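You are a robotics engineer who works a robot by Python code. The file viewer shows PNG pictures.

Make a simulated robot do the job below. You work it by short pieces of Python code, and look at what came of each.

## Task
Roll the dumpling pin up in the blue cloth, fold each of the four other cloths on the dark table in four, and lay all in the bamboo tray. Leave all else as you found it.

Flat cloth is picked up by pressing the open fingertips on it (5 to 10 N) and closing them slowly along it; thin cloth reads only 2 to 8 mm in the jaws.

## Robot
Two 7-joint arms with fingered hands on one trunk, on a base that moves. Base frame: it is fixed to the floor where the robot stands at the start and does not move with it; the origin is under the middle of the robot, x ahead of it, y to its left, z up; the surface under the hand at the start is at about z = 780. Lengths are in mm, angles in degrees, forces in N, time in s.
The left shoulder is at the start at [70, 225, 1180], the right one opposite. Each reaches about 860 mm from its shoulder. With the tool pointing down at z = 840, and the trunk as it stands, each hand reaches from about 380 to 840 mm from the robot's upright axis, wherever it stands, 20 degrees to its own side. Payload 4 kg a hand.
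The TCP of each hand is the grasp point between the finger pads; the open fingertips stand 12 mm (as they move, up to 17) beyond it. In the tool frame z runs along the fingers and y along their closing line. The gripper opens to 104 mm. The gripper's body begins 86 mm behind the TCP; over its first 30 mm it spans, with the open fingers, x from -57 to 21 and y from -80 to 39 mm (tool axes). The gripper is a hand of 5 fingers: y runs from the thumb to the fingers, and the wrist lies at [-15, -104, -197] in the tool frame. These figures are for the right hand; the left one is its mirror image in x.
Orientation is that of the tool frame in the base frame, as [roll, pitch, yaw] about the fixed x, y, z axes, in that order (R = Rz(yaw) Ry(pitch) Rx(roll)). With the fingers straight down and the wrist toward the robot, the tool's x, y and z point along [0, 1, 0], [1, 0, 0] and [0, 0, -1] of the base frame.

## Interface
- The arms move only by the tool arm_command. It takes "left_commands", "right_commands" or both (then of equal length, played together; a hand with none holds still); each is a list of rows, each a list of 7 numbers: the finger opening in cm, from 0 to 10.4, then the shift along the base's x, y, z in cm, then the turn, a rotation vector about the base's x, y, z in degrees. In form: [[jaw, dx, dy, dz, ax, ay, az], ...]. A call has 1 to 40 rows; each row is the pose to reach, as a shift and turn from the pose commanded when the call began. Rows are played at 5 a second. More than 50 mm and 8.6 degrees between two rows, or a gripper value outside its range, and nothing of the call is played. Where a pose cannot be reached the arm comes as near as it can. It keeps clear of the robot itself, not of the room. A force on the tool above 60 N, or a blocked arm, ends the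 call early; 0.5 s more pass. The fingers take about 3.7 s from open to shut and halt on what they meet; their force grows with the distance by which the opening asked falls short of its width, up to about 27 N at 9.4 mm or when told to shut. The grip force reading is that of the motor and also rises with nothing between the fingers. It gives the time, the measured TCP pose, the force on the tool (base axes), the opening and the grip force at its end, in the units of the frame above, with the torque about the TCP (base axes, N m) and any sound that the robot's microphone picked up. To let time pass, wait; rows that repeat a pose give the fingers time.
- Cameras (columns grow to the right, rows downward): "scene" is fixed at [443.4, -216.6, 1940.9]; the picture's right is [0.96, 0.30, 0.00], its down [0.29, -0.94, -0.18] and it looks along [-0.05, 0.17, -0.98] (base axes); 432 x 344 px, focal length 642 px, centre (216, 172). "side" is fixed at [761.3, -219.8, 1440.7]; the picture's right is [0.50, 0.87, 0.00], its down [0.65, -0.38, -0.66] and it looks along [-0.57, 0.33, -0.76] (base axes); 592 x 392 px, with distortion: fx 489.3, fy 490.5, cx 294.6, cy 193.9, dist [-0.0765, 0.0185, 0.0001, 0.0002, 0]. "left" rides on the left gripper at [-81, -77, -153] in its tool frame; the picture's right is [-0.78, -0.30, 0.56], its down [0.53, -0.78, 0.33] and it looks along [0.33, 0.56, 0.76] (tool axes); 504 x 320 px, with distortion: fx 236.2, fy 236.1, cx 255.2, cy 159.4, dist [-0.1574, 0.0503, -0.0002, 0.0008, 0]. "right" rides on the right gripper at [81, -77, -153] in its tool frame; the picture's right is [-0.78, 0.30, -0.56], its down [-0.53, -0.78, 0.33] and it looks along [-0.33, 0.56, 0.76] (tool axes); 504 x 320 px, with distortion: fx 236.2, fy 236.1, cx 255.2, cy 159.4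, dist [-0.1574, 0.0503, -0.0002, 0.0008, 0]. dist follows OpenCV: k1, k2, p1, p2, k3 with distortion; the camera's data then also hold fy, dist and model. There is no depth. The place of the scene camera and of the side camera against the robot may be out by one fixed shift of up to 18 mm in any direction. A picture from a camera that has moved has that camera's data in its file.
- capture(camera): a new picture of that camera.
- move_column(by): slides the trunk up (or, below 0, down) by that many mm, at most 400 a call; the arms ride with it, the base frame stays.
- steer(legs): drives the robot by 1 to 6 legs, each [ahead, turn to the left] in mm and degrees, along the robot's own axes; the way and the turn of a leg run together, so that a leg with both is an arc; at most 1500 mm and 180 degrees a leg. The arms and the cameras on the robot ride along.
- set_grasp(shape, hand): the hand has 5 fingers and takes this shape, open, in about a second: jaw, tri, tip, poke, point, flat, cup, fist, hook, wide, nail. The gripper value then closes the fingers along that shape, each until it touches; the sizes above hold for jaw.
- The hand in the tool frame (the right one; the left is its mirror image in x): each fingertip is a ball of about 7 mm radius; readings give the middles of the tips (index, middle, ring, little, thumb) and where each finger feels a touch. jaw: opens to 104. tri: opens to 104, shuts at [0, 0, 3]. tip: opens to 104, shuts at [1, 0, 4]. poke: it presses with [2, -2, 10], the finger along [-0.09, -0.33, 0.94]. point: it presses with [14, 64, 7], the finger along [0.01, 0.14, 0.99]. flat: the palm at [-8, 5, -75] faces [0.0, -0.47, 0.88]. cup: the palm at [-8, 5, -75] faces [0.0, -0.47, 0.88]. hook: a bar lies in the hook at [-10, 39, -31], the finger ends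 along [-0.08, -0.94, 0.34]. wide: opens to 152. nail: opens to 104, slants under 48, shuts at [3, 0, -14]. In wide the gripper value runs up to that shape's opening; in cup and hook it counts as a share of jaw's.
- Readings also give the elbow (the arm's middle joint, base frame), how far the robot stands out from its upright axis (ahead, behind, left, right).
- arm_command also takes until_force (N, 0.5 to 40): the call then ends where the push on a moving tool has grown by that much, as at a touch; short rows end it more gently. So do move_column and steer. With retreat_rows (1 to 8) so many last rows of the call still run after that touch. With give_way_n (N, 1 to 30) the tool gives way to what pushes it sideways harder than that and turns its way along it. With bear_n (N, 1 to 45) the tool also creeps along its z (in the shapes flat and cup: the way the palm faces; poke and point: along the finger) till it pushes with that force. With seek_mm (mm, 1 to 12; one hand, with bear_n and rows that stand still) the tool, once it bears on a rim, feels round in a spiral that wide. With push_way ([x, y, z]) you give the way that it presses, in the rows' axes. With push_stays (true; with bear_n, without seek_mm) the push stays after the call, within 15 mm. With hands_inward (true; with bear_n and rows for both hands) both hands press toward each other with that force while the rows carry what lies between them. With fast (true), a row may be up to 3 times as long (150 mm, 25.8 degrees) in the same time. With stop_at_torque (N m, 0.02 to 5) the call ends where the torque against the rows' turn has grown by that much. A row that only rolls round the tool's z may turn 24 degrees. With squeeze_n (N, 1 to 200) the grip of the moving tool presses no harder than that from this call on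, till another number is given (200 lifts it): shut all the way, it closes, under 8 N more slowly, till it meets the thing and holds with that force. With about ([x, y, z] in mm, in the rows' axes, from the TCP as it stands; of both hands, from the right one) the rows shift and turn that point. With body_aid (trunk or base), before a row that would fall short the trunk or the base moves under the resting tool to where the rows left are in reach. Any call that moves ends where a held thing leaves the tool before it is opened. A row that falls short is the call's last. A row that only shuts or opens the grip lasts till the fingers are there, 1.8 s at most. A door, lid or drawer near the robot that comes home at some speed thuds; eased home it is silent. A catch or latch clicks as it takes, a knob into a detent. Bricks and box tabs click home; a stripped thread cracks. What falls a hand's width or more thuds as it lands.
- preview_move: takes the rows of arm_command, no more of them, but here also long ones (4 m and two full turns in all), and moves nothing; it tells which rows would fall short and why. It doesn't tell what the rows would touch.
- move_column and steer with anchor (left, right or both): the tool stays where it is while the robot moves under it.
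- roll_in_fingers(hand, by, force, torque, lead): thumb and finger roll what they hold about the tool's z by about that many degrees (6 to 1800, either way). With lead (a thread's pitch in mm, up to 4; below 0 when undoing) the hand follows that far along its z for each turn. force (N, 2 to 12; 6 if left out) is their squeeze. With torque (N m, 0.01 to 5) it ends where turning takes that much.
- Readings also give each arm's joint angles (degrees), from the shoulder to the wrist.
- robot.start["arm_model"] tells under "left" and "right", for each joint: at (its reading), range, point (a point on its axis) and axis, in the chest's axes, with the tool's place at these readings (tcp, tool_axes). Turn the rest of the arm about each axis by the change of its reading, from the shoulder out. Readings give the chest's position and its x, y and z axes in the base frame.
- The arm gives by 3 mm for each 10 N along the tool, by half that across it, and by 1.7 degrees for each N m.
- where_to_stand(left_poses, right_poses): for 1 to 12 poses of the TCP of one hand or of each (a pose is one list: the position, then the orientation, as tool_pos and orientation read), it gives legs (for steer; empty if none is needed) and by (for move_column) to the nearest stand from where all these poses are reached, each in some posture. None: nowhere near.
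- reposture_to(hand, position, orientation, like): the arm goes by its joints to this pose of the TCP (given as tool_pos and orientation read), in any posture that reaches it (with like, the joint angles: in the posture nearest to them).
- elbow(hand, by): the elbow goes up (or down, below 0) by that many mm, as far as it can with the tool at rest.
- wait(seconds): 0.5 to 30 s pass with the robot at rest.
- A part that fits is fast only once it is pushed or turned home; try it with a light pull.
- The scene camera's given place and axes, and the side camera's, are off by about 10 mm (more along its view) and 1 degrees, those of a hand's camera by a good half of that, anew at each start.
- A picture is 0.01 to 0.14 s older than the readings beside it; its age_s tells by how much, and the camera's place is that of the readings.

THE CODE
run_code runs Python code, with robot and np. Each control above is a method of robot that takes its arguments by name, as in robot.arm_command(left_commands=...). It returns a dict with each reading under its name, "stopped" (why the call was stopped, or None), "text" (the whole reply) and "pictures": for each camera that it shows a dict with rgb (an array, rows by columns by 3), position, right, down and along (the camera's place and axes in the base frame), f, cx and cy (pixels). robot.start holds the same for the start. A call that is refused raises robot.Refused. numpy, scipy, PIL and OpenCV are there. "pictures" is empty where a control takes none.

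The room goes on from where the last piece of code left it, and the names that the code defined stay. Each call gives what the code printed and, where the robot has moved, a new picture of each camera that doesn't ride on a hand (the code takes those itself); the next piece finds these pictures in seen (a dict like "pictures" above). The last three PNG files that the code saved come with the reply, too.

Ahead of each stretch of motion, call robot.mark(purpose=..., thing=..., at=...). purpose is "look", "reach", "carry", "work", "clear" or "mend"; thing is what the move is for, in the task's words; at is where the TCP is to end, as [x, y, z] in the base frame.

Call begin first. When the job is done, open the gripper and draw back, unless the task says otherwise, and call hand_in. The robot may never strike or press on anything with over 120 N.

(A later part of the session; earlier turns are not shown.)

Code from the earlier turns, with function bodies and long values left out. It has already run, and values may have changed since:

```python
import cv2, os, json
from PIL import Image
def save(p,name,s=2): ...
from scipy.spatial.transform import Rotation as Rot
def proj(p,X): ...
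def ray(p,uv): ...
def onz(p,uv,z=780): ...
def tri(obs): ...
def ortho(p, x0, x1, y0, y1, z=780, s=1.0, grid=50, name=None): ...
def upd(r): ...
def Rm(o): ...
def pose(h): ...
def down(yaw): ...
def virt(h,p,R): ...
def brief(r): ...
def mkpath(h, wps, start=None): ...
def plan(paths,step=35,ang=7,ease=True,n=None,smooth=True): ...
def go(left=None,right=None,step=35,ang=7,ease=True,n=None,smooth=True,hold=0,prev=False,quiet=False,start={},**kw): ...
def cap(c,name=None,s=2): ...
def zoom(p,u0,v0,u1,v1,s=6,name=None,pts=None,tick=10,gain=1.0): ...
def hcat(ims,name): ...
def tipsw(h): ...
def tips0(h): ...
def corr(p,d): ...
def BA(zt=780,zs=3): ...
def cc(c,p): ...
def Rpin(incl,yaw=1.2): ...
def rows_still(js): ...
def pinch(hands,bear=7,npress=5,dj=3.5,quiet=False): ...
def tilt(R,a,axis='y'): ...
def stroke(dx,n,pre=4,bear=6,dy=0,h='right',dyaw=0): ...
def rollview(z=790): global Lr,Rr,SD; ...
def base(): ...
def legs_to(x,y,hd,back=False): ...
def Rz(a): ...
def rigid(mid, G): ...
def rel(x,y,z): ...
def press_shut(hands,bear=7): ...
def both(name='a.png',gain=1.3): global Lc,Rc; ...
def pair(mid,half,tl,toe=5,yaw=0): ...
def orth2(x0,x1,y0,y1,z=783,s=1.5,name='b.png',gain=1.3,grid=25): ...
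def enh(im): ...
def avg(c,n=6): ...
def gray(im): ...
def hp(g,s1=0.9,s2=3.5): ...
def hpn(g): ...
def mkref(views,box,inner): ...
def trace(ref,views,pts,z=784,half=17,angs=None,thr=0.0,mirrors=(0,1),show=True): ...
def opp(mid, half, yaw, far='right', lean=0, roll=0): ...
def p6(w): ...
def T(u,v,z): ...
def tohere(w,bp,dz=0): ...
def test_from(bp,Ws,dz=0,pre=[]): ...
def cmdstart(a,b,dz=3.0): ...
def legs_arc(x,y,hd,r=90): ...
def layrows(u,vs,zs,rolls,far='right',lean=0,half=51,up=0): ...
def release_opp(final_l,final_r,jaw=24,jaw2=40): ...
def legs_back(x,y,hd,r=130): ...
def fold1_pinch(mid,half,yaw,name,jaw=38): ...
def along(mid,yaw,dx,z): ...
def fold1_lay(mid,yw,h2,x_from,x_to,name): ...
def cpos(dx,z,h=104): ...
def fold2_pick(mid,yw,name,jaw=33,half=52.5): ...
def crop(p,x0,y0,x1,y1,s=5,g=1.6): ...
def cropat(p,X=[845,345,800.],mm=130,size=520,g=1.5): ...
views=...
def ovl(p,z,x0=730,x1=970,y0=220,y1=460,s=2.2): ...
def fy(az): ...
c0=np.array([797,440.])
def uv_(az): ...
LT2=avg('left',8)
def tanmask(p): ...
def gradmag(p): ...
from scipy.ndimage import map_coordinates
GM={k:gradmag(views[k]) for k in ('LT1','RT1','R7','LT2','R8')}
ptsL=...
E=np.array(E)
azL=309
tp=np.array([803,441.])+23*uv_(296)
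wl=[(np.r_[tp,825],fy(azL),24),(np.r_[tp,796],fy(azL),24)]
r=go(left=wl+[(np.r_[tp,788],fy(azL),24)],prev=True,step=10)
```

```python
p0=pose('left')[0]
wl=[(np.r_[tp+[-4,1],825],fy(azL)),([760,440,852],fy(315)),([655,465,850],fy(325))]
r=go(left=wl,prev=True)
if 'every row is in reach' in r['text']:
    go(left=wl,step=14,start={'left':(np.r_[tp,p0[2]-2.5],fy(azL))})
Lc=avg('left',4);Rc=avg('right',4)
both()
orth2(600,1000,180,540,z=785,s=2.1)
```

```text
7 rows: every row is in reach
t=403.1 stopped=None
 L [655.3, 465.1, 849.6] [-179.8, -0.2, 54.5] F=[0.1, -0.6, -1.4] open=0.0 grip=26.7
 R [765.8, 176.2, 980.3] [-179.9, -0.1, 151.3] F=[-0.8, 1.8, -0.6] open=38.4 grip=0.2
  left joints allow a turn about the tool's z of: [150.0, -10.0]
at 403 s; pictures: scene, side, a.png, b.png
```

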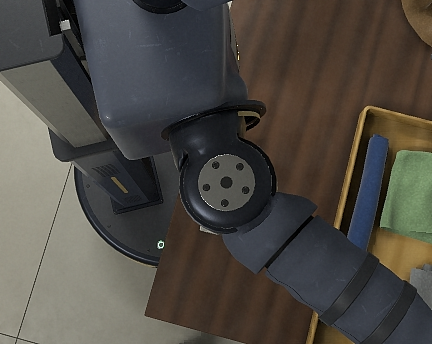

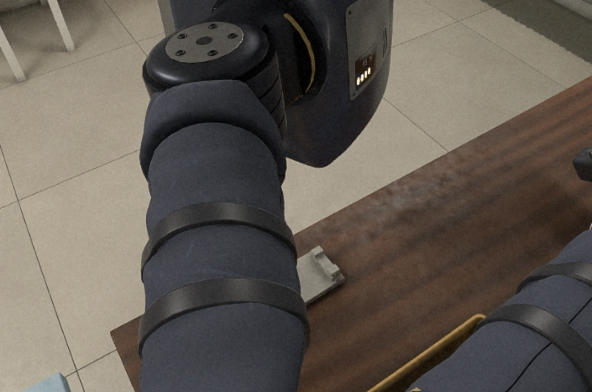

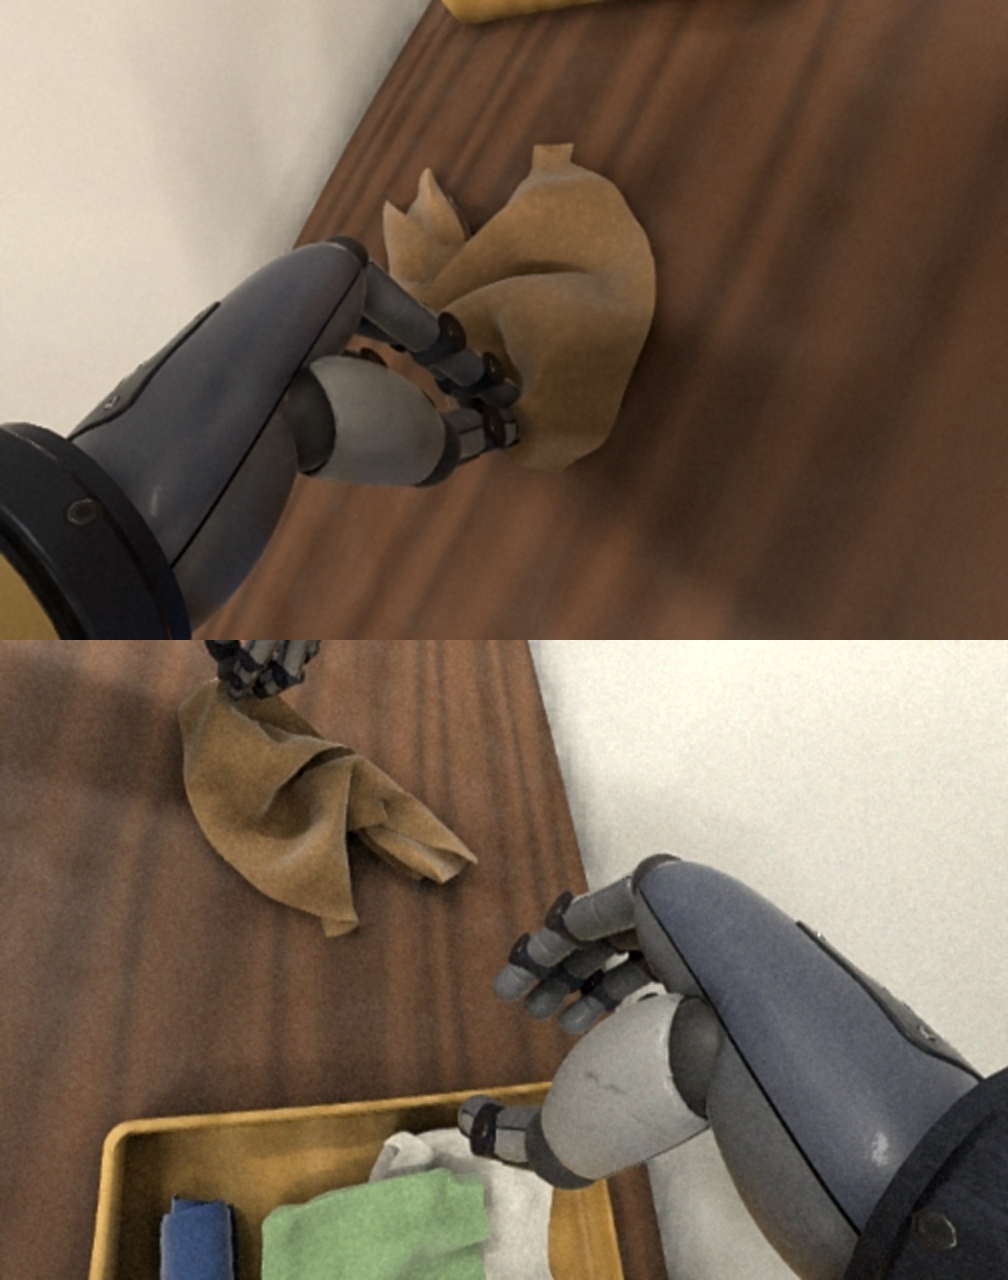

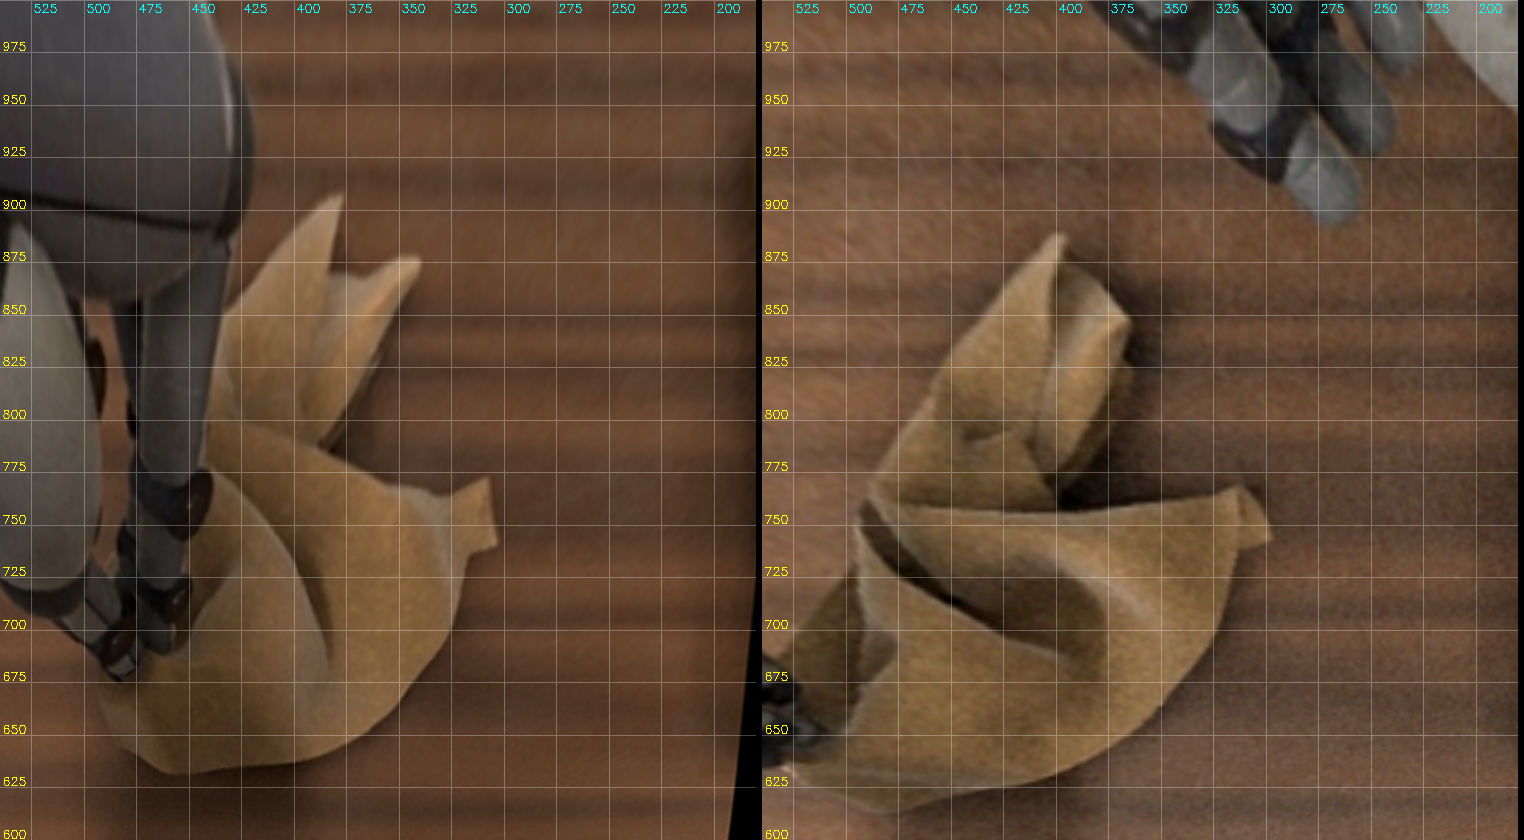

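```python
LT3,RT3=Lc,Rc
wl=[([675,445,950],fy(330)),([700,420,1110],fy(335))]
r=go(left=wl,prev=True)
if 'every row is in reach' in r['text']:
    robot.mark(purpose='work',thing='tan cloth: hang it out by its corner',at=[700,420,1110])
    go(left=wl,step=20)
Lc=avg('left',4);Rc=avg('right',4)
both()
```

```text
9 rows: every row is in reach
t=406.5 stopped=None
 L [700.7, 419.8, 1110.4] [179.9, 0.3, 65.1] F=[-0.8, 1.0, -2.4] open=0.0 grip=27.2
 R [765.9, 176.2, 980.4] [-179.9, -0.1, 151.3] F=[-0.7, 1.7, -0.4] open=38.4 grip=0.1
  left joints allow a turn about the tool's z of: [100.0, -180.0]
at 409 s; pictures: scene, side, a.png
```

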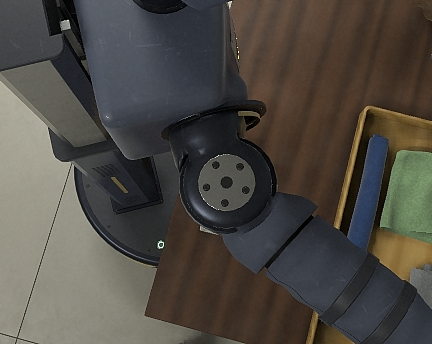

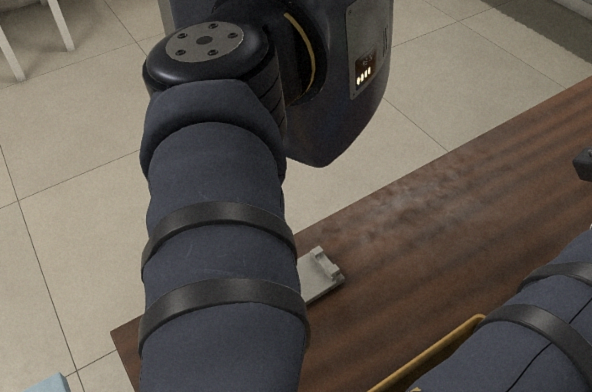

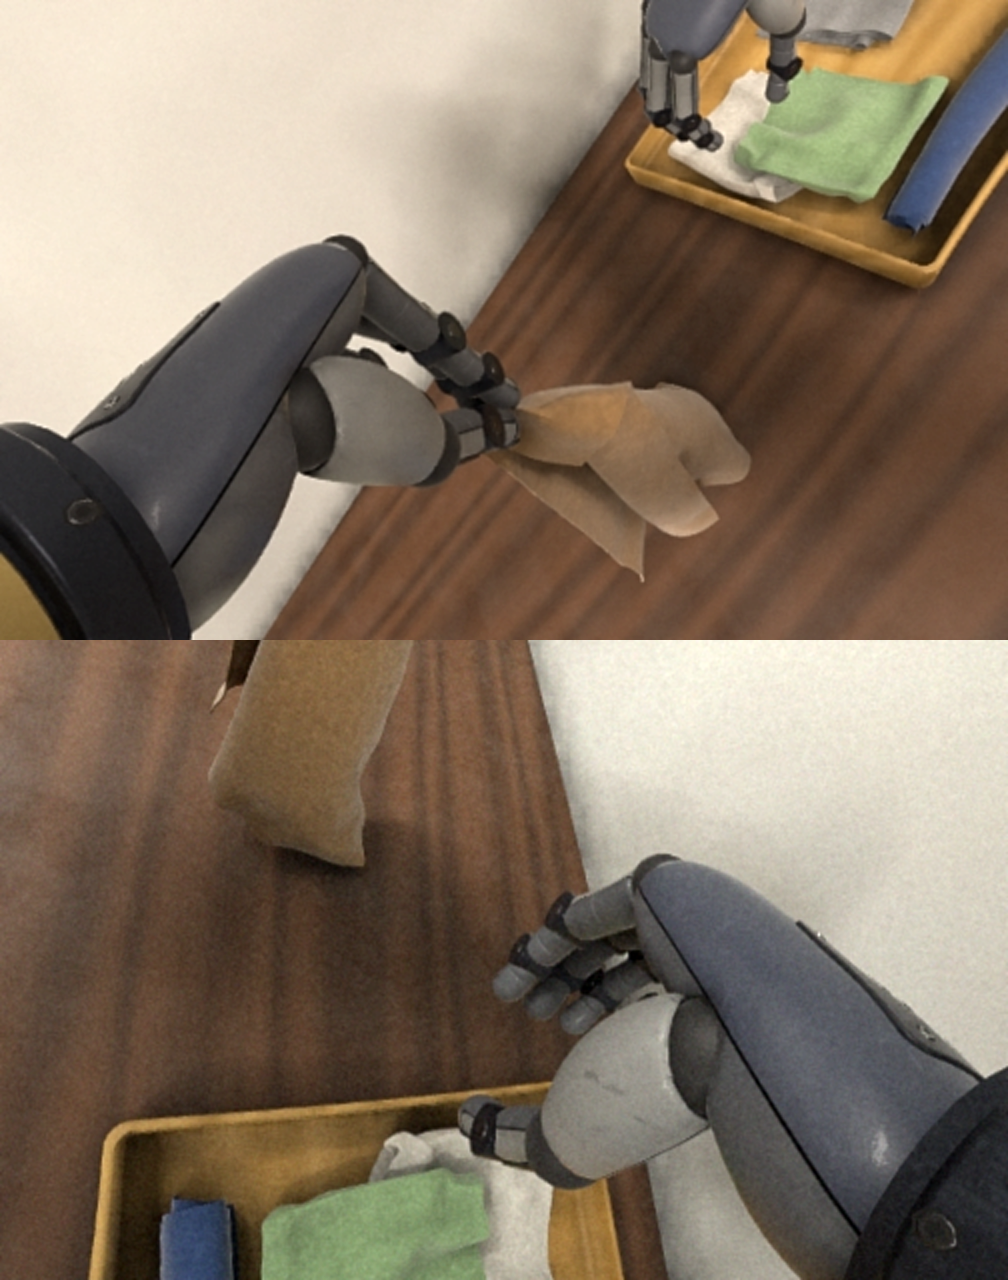

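```python
LT4=avg('left',16);RT4=avg('right',16)
zoom(LT4,230,170,390,305,s=8,name='a.png',gain=1.6)
zoom(RT4,90,0,220,125,s=9,name='b.png',gain=2.0)
Sc=avg('scene',6); zoom(Sc,372,0,432,60,s=10,name='c.png',gain=2.0)
```

```text
at 409 s; pictures: a.png, b.png, c.png
```

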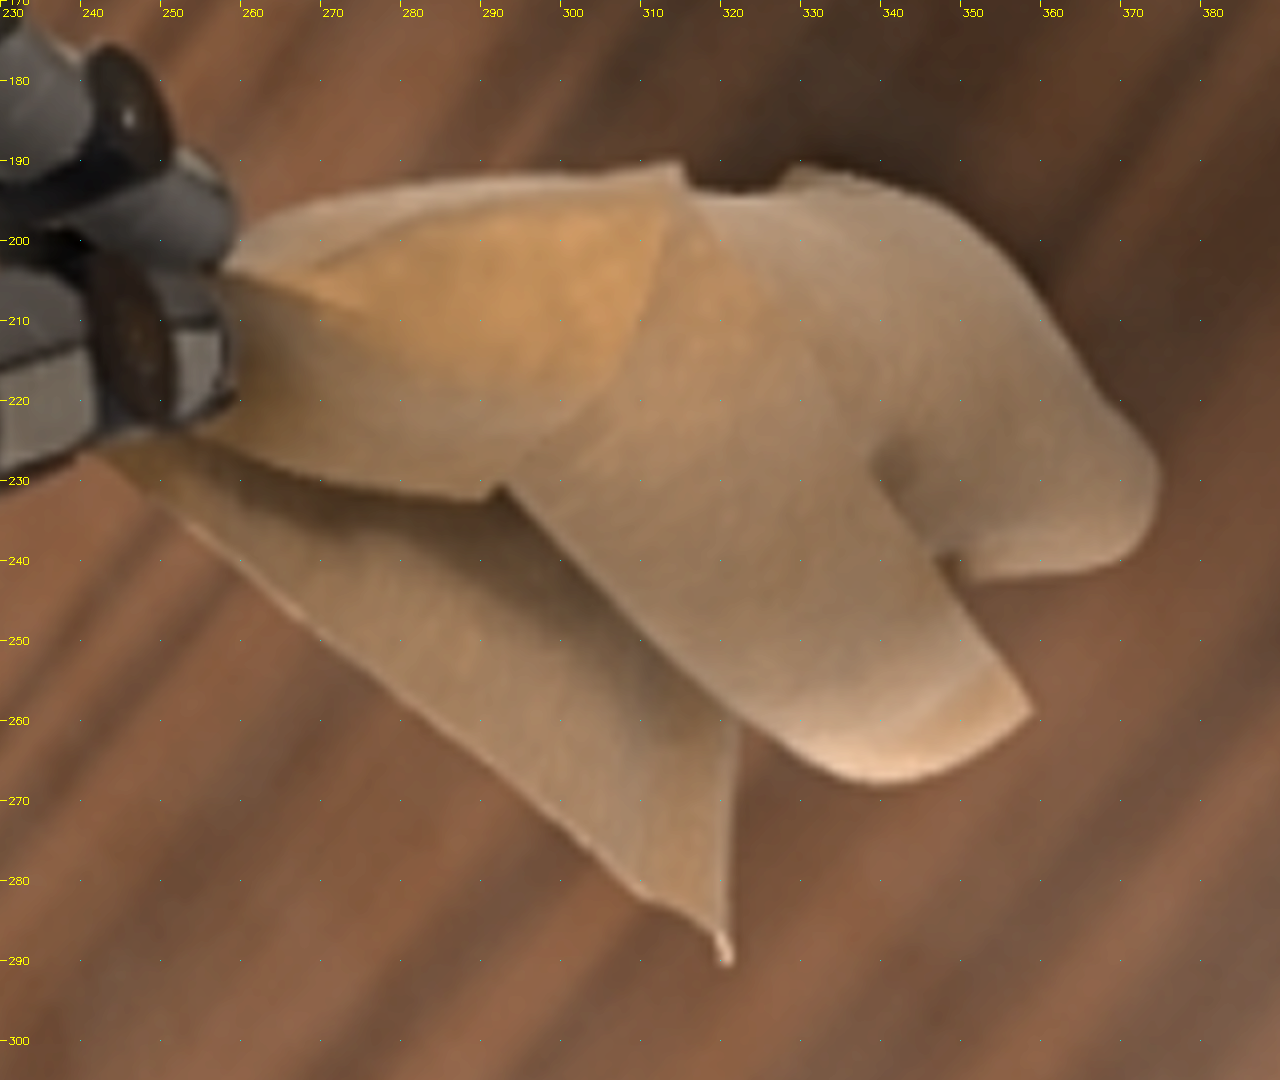

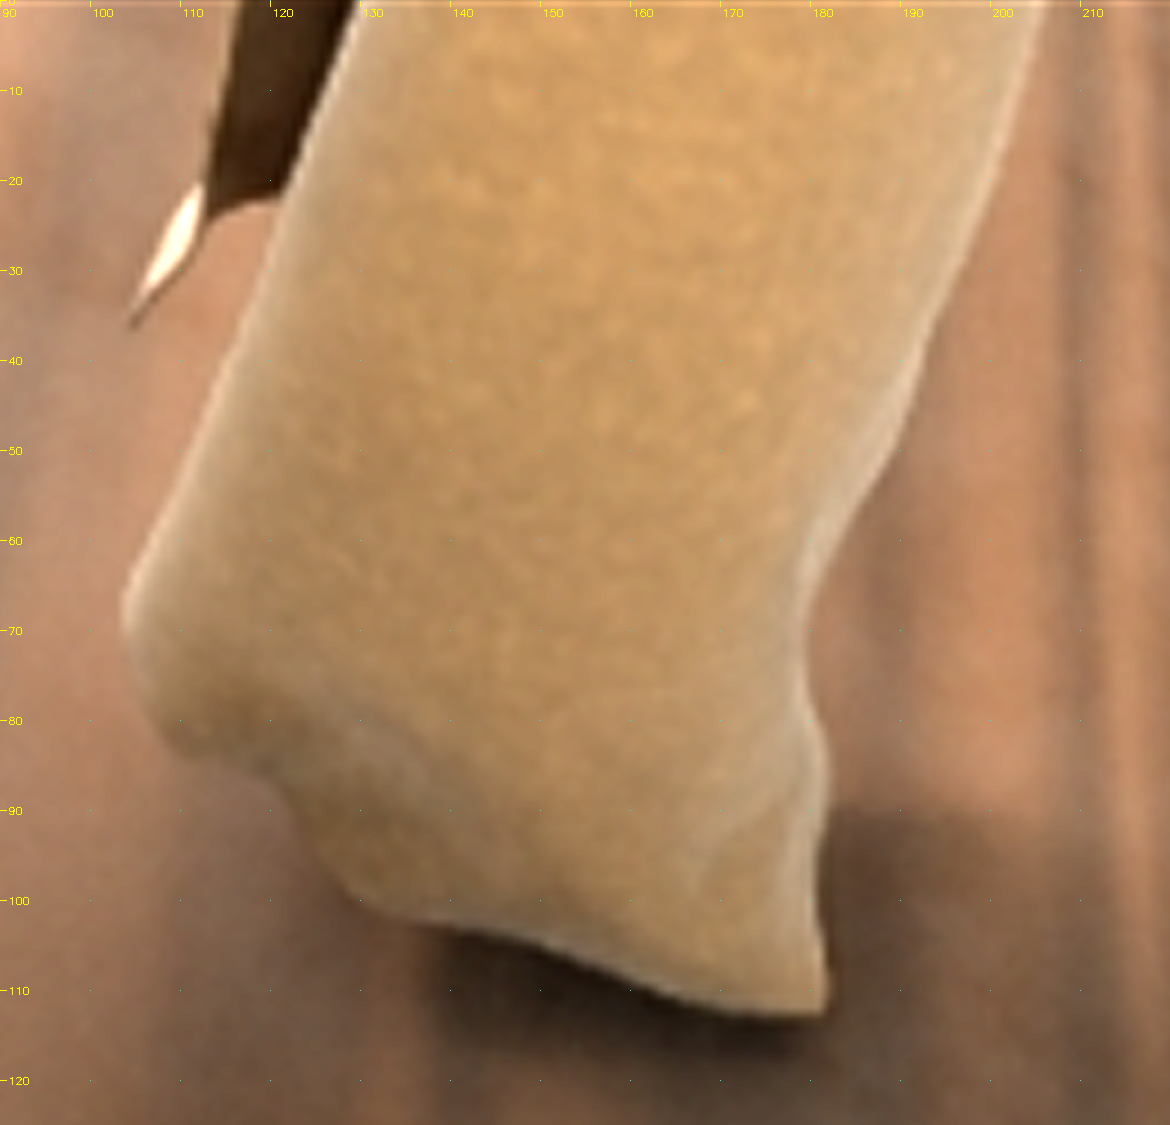

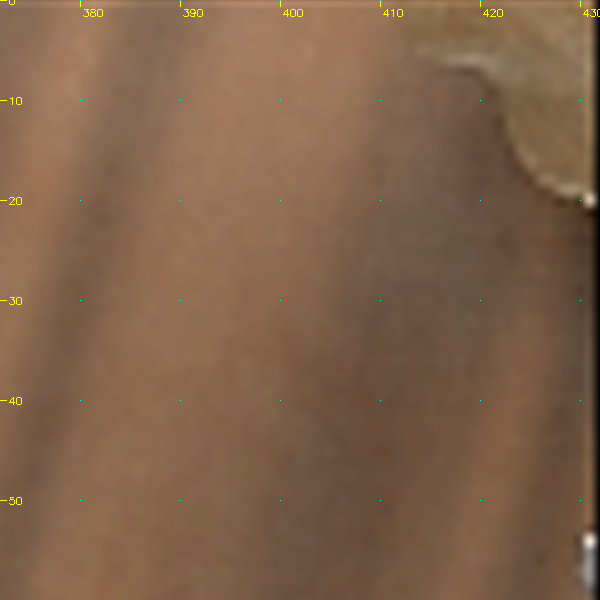

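```python
A,B=cc('left',LT4),cc('right',RT4)
pl=pose('left')[0]
for k,(u1,u2) in {'cornerA':((321,291),(104.5,36.5)),'bottom':((329,191),(181,112.5)),'bulge':((375,230),(104,72)),'bulge2':((370,240),(108,82))}.items():
    X,res=tri([(A,u1),(B,u2)]); print(k,X.round(),res,np.linalg.norm(X-pl).round())
print(A['position'])
for nm,uv in {'c359':(359,259),'flap315':(315,190),'flap291':(291,232),'c340':(340,268)}.items():
    print(nm)
    for z in (1080,1050,1020,990,950,900,850):
        X=onz(A,uv,z)[0]; print('   ',X.round(),np.linalg.norm(X-pl).round(),proj(B,X).round())
```

```text
cornerA [650. 535. 747.] [array([9.6, 4.2]), array([11.3, -1.4])] 384.0
bottom [774. 368. 783.] [array([0.5, 0.3]), array([ 0.7, -0.1])] 339.0
bulge [649. 376. 834.] [array([0.8, 0.4]), array([ 1.1, -0. ])] 284.0
bulge2 [653. 397. 785.] [array([0.1, 0.1]), array([ 0.1, -0. ])] 330.0
[ 590.88771046  373.88667569 1262.98969959]
c359
    [ 613.  398. 1080.] 96.0 [ -371. -1278.]
    [ 616.  402. 1050.] 105.0 [ -29. -393.]
    [ 620.  406. 1020.] 122.0 [  55. -176.]
    [624. 410. 990.] 143.0 [ 82. -94.]
    [628. 415. 950.] 176.0 [ 95. -38.]
    [634. 422. 900.] 221.0 [101.   4.]
    [640. 428. 850.] 267.0 [105.  33.]
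flap315
    [ 671.  378. 1080.] 60.0 [ 162. -237.]
    [ 684.  378. 1050.] 75.0 [ 181. -105.]
    [ 698.  379. 1020.] 99.0 [186. -50.]
    [711. 380. 990.] 127.0 [189. -13.]
    [728. 380. 950.] 167.0 [191.  24.]
    [750. 382. 900.] 220.0 [193.  58.]
    [772. 383. 850.] 273.0 [195.  83.]
flap291
    [ 666.  417. 1080.] 46.0 [ 141. -325.]
    [ 678.  424. 1050.] 65.0 [ 171. -152.]
    [ 690.  431. 1020.] 92.0 [179. -87.]
    [703. 439. 990.] 122.0 [182. -50.]
    [719. 448. 950.] 164.0 [185. -16.]
    [740. 460. 900.] 218.0 [187.  15.]
    [760. 472. 850.] 272.0 [188.  38.]
c340
    [ 619.  412. 1080.] 88.0 [ -227. -1055.]
    [ 624.  418. 1050.] 98.0 [  16. -357.]
    [ 628.  424. 1020.] 116.0 [  79. -172.]
    [633. 430. 990.] 139.0 [100. -97.]
    [639. 439. 950.] 173.0 [110. -46.]
    [647. 449. 900.] 219.0 [116.  -6.]
    [654. 459. 850.] 267.0 [119.  21.]
at 409 s; pictures: none, as the robot has not moved
```

```python
hd=base()[1]
def side(az,th): return fy(az-90)*Rot.from_euler('y',th,degrees=True)   # right hand, fingers pointing to azimuth az, th from straight down
def campose(h,p,R):
    sx=1 if h=='right' else -1
    c=dict(RT4 if h=='right' else LT4); c['position']=p+R.apply([81*sx,-77,-153])
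    c['right']=R.apply([-.78,.30*sx,-.56*sx]); c['down']=R.apply([-.53*sx,-.78,.33]); c['along']=R.apply([-.33*sx,.56,.76]); return c
PL=np.array([700,420,1215.])
for pr_,az,th in [((450,-120,990),70,60),((470,-140,1000),80,70),((470,-140,1020),90,70)]:
    p=rel(*pr_);R=side(hd+az,th); c=campose('right',p,R)
    print(pr_,az,th,c['position'].round(),proj(c,np.array([PL,PL-[0,0,130],[640,428,950],[690,505,950],[720,400,800]])).round().tolist())
    go(left=[(PL,fy(335+40))],right=[(p,R,40)],prev=True)
```

```text
(450, -120, 990) 70 60 [ 659.   76. 1137.] [[-158.0, -22.0], [61.0, 122.0], [109.0, 217.0], [111.0, 180.0], [204.0, 222.0]]
12 rows: every row is in reach
(470, -140, 1000) 80 70 [ 715.   38. 1128.] [[-2.0, 69.0], [97.0, 142.0], [141.0, 221.0], [148.0, 186.0], [232.0, 228.0]]
13 rows: every row is in reach
(470, -140, 1020) 90 70 [ 739.   35. 1148.] [[49.0, 60.0], [128.0, 129.0], [164.0, 203.0], [174.0, 168.0], [249.0, 216.0]]
12 rows: every row is in reach
at 409 s; pictures: scene, side
```

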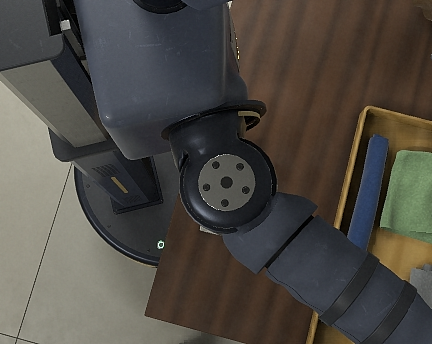

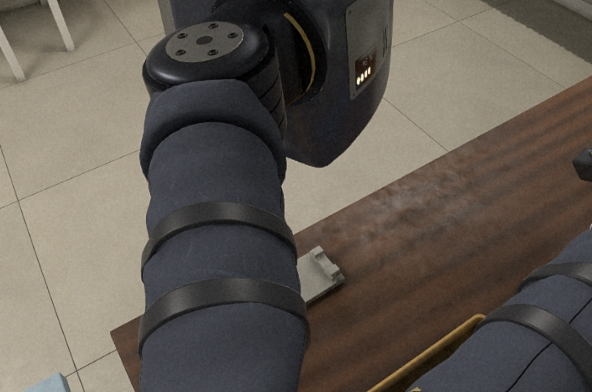

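```python
PL=np.array([700,415,1215.])
p=rel(465,-130,1015);R=side(hd+85,70)
wl=[(PL,fy(335+70))]; wr=[(p,R,40)]
r=go(left=wl,right=wr,prev=True)
if 'every row is in reach' in r['text']:
    robot.mark(purpose='reach',thing='tan cloth: second corner',at=[690,350,955])
    go(left=wl,right=wr,ang=5.5)
LT5=avg('left',12);RT5=avg('right',12)
both()
```

```text
13 rows: every row is in reach
t=412.4 stopped=None
 L [699.3, 415.0, 1214.9] [-179.9, -0.3, 135.4] F=[0.7, 0.7, -0.2] open=0.0 grip=26.9
 R [734.7, 180.5, 1015.4] [179.4, -70.0, 117.0] F=[-0.8, -1.5, 1.6] open=38.4 grip=0.1
  left joints allow a turn about the tool's z of: [150.0, -90.0]
  right joints allow a turn about the tool's z of: [170.0, -360.0]
at 414 s; pictures: scene, side, a.png
```

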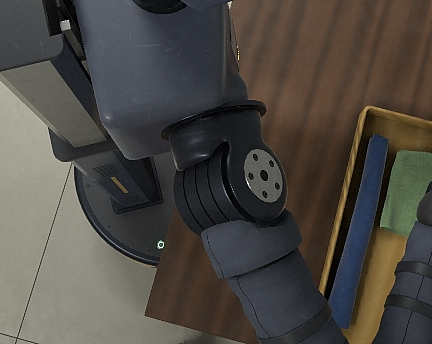

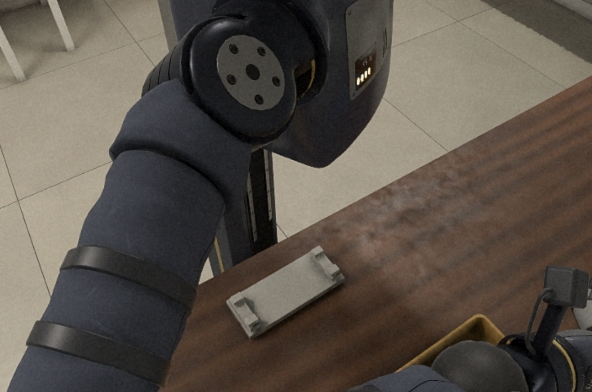

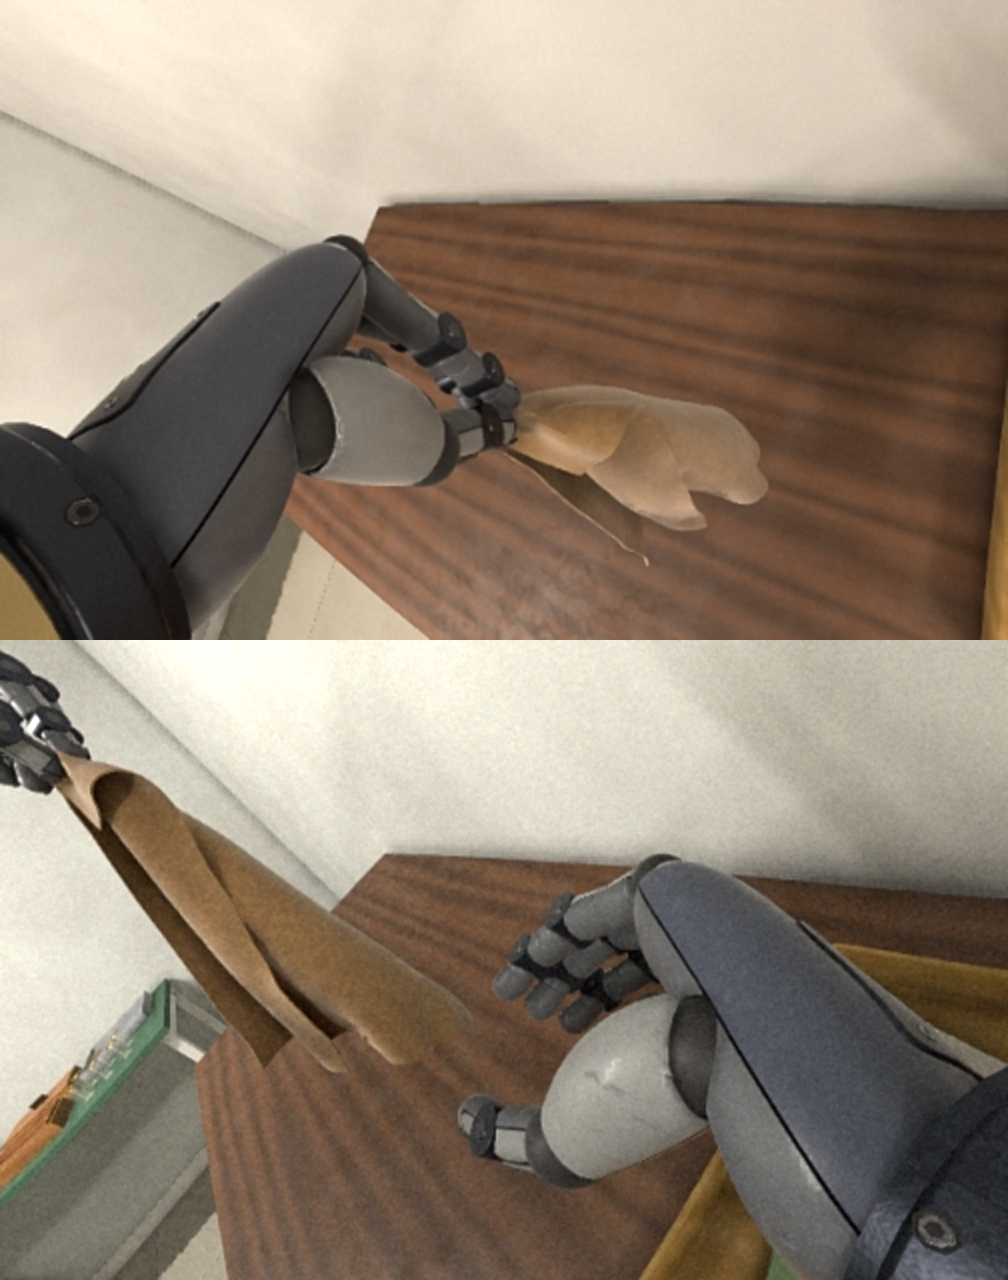

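```python
A,B=cc('left',LT5),cc('right',RT5)
def vplane(p,origin,az,s0,s1,z0,z1,s=2.5,g=1.5):
    # vertical plane through origin, horizontal axis along azimuth az
    S=np.arange(s0,s1,1/s);Z=np.arange(z1,z0,-1/s); SS,ZZ=np.meshgrid(S,Z); d=uv_(az)
    X=np.stack([origin[0]+SS*d[0],origin[1]+SS*d[1],ZZ],-1); uv=np.nan_to_num(proj(p,X),nan=-9).astype(np.float32)
    a=np.clip(cv2.remap(np.asarray(p['rgb']).astype(np.float32),uv[...,0],uv[...,1],cv2.INTER_CUBIC)*g,0,255).astype(np.uint8).copy()
    for z in range(int(np.ceil(z0/50)*50),int(z1),50): y=int((z1-z)*s); cv2.line(a,(0,y),(14,y),(0,0,255),1); cv2.putText(a,str(z),(16,y+4),0,.45,(0,0,255),1)
    for q in range(int(np.ceil(s0/50)*50),int(s1),50): x=int((q-s0)*s); cv2.line(a,(x,0),(x,14),(0,0,255),1); cv2.putText(a,str(q),(x,28),0,.45,(0,0,255),1)
    return a
Image.fromarray(vplane(B,PL,5,-160,140,780,1260,s=2.8)).save('a.png')
zoom(LT5,235,175,395,295,s=8,name='b.png',gain=1.5)
zoom(RT5,110,150,245,230,s=10,name='c.png',gain=1.8)
```

```text
at 414 s; pictures: a.png, b.png, c.png
```

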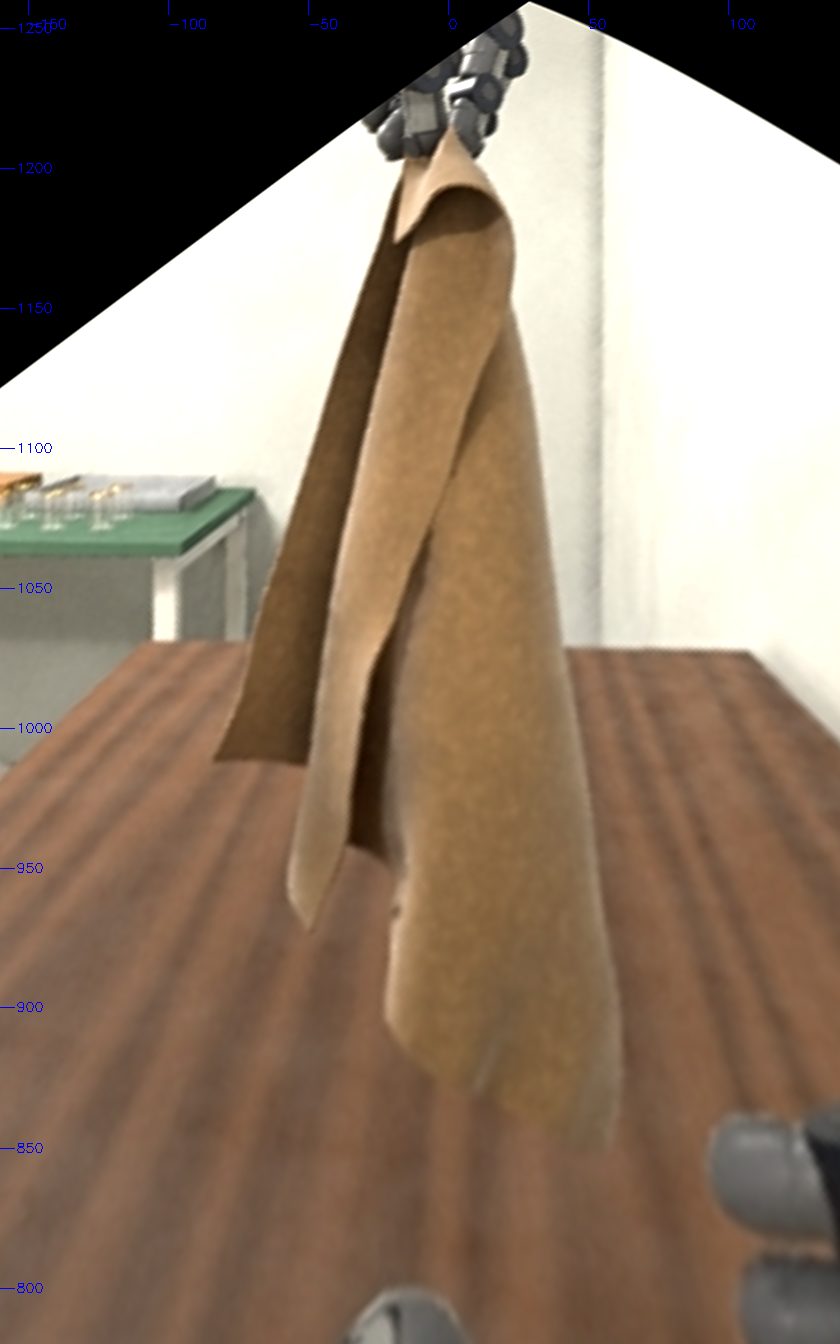

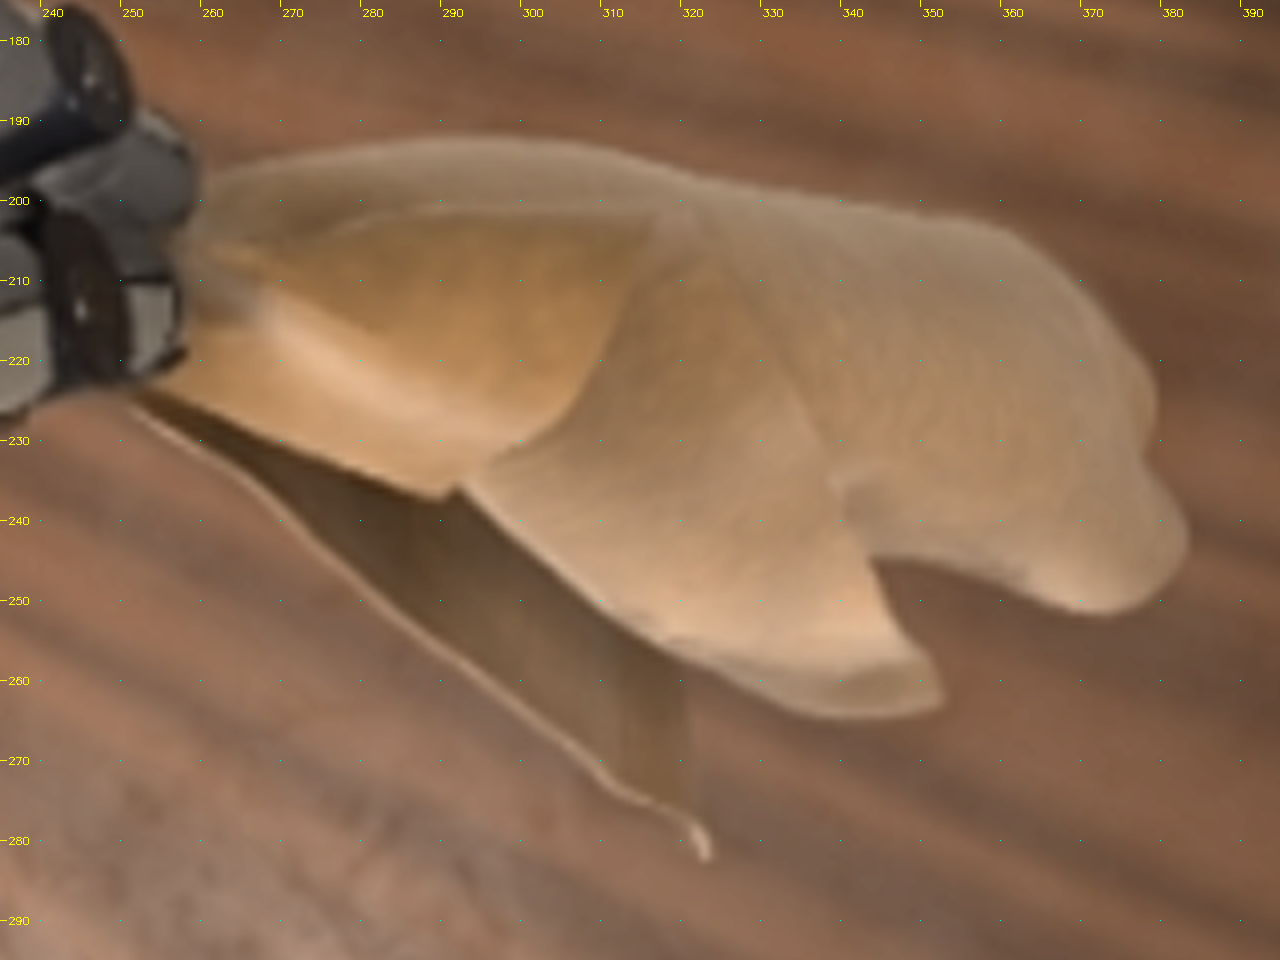

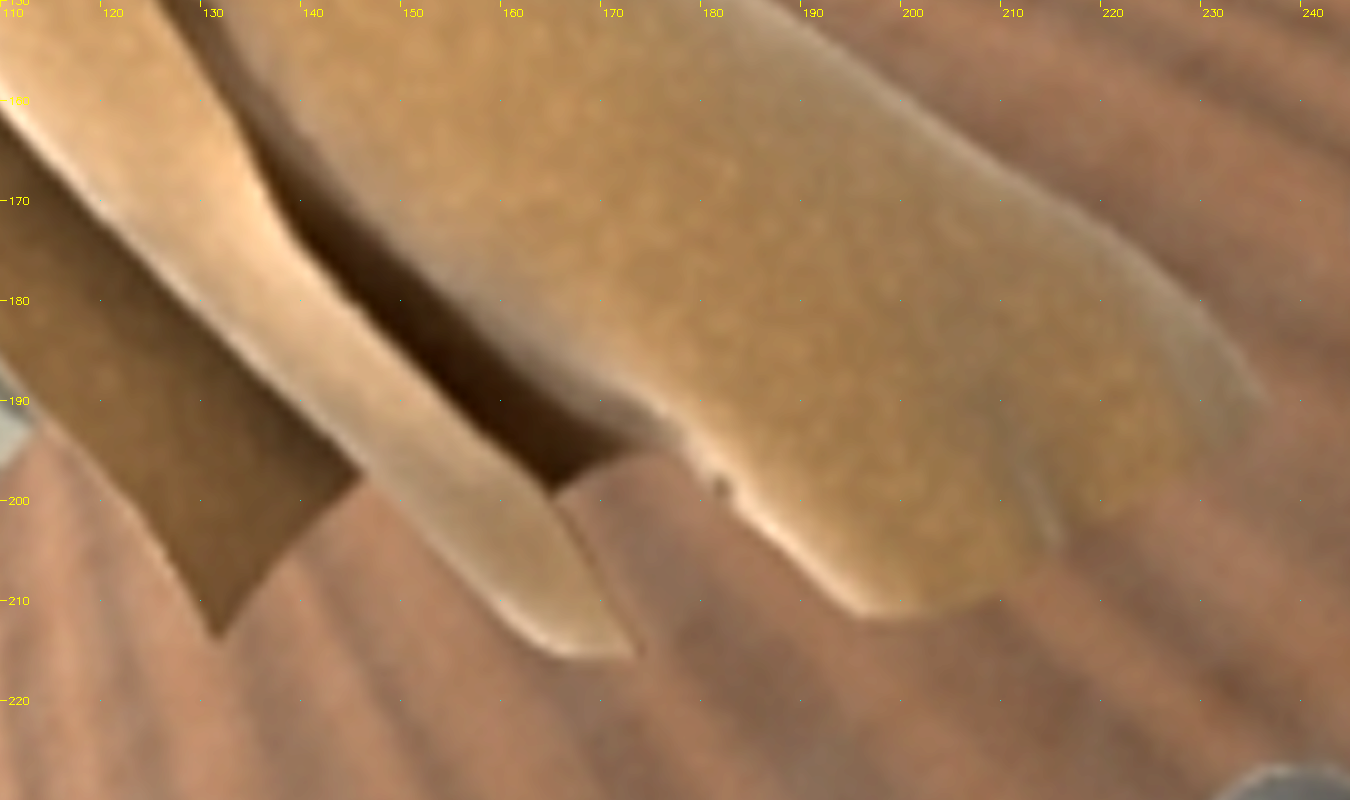

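```python
pl=pose('left')[0]
Q={}
for k,(u1,u2) in {'C1':((353,262.5),(173.5,215.5)),'A':((323,282.5),(131.7,214)),'C0':((290,237.5),(50,94))}.items():
    X,res=tri([(A,u1),(B,u2)]); Q[k]=X; print(k,X.round(1),res,np.linalg.norm(X-pl).round())
# follow edges: match points of the right view on the left view's epipolar line
im=cv2.resize(np.clip(np.asarray(LT5['rgb']).astype(np.float32)*1.5,0,255).astype(np.uint8)[175:295,235:395],None,fx=8,fy=8,interpolation=cv2.INTER_CUBIC)
def epi(uvB,col,lab):
    d=ray(B,uvB)[0]; ts=np.arange(300,520,10); X=B['position']+ts[:,None]*d; q=(proj(A,X)-[235,175]+.5)*8
    cv2.polylines(im,[q.astype(np.int32)],False,col,1)
    for t,qq in zip(ts,q):
        cv2.circle(im,tuple(qq.astype(int)),2,col,-1)
        if t%50==0: cv2.putText(im,lab+str(t),tuple(qq.astype(int)+[4,-4]),0,.4,col,1)
for uvB,col,lab in [((165.5,199.5),(255,0,0),'e'),((139,173),(0,0,255),'f'),((163,214),(0,255,0),'g'),((146,197.5),(255,255,0),'a'),((123,199.5),(255,0,255),'b'),((175,195.3),(0,255,255),'h')]: epi(uvB,col,lab)
Image.fromarray(im).save('a.png')
```

```text
C1 [659.  371.1 950.6] [array([-0.1,  0.9]), array([ 0.6, -0.7])] 271.0
A [620.2 395.2 993.3] [array([-0. ,  0.2]), array([ 0.1, -0.1])] 236.0
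C0 [ 684.2  387.9 1171.1] [array([0. , 0.1]), array([ 0.1, -0. ])] 54.0
at 414 s; pictures: a.png
```

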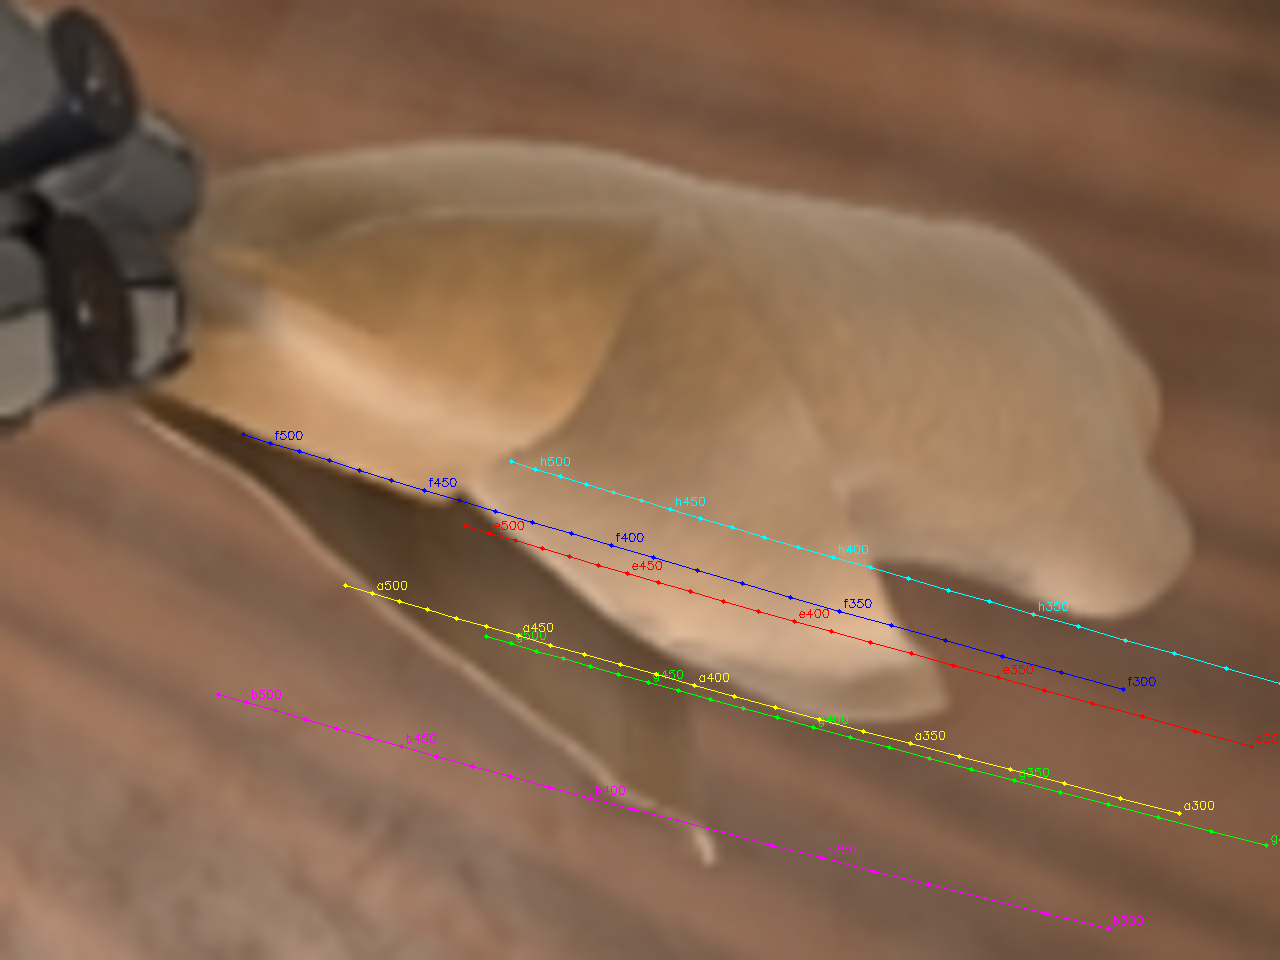

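```python
def at(uvB,t): return (B['position']+t*ray(B,uvB)[0]).round(1)
print('E  e',at((165.5,199.5),369),' f',at((139,173),337))
print('Eb g',at((163,214),392),at((163,214),400))
print('inner h',at((175,195.3),390),' inner e',at((165.5,199.5),440),at((165.5,199.5),420))
print('A edge a',at((146,197.5),403),' b',at((123,199.5),392))
for u1,u2 in [((383,243),(199,211)),((372,251),(186,203)),((378,225),(215,206)),((362,205),(235,190))]: print(tri([(A,u1),(B,u2)]))
# top view of silhouette in the left camera at several heights
for z in (950,):
    Image.fromarray(np.clip(ortho(A,590,790,320,480,z=z,s=6,grid=10)*1.4,0,255).astype(np.uint8)).save('a.png')
print(A['position'],B['position'])
```

```text
E  e [669.6 375.1 976.2]  f [ 678.6  365.4 1035.8]
Eb g [647.4 387.6 957.2] [645.9 394.5 953.5]
inner h [681.1 392.1 960.1]  inner e [660.3 438.3 945.4] [662.9 420.5 954.1]
A edge a [648.6 413.5 985.7]  b [ 627.8  407.5 1014. ]
(array([697.4866576 , 336.78663542, 943.5398735 ]), [array([-0.9,  5.1]), array([ 3.4, -4.7])])
(array([687.55979679, 347.50923895, 961.66670573]), [array([-0.1,  0.7]), array([ 0.5, -0.7])])
(array([720.25090729, 355.3189135 , 914.76666392]), [array([-1.3,  6.8]), array([ 4.2, -6.3])])
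(array([758.33363149, 402.19875184, 867.77067203]), [array([-0.7,  2.5]), array([ 1.6, -2.3])])
[ 707.43578844  295.99496582 1367.01206434] [ 718.13059673   46.32526928 1136.65453825]
at 414 s; pictures: a.png
```

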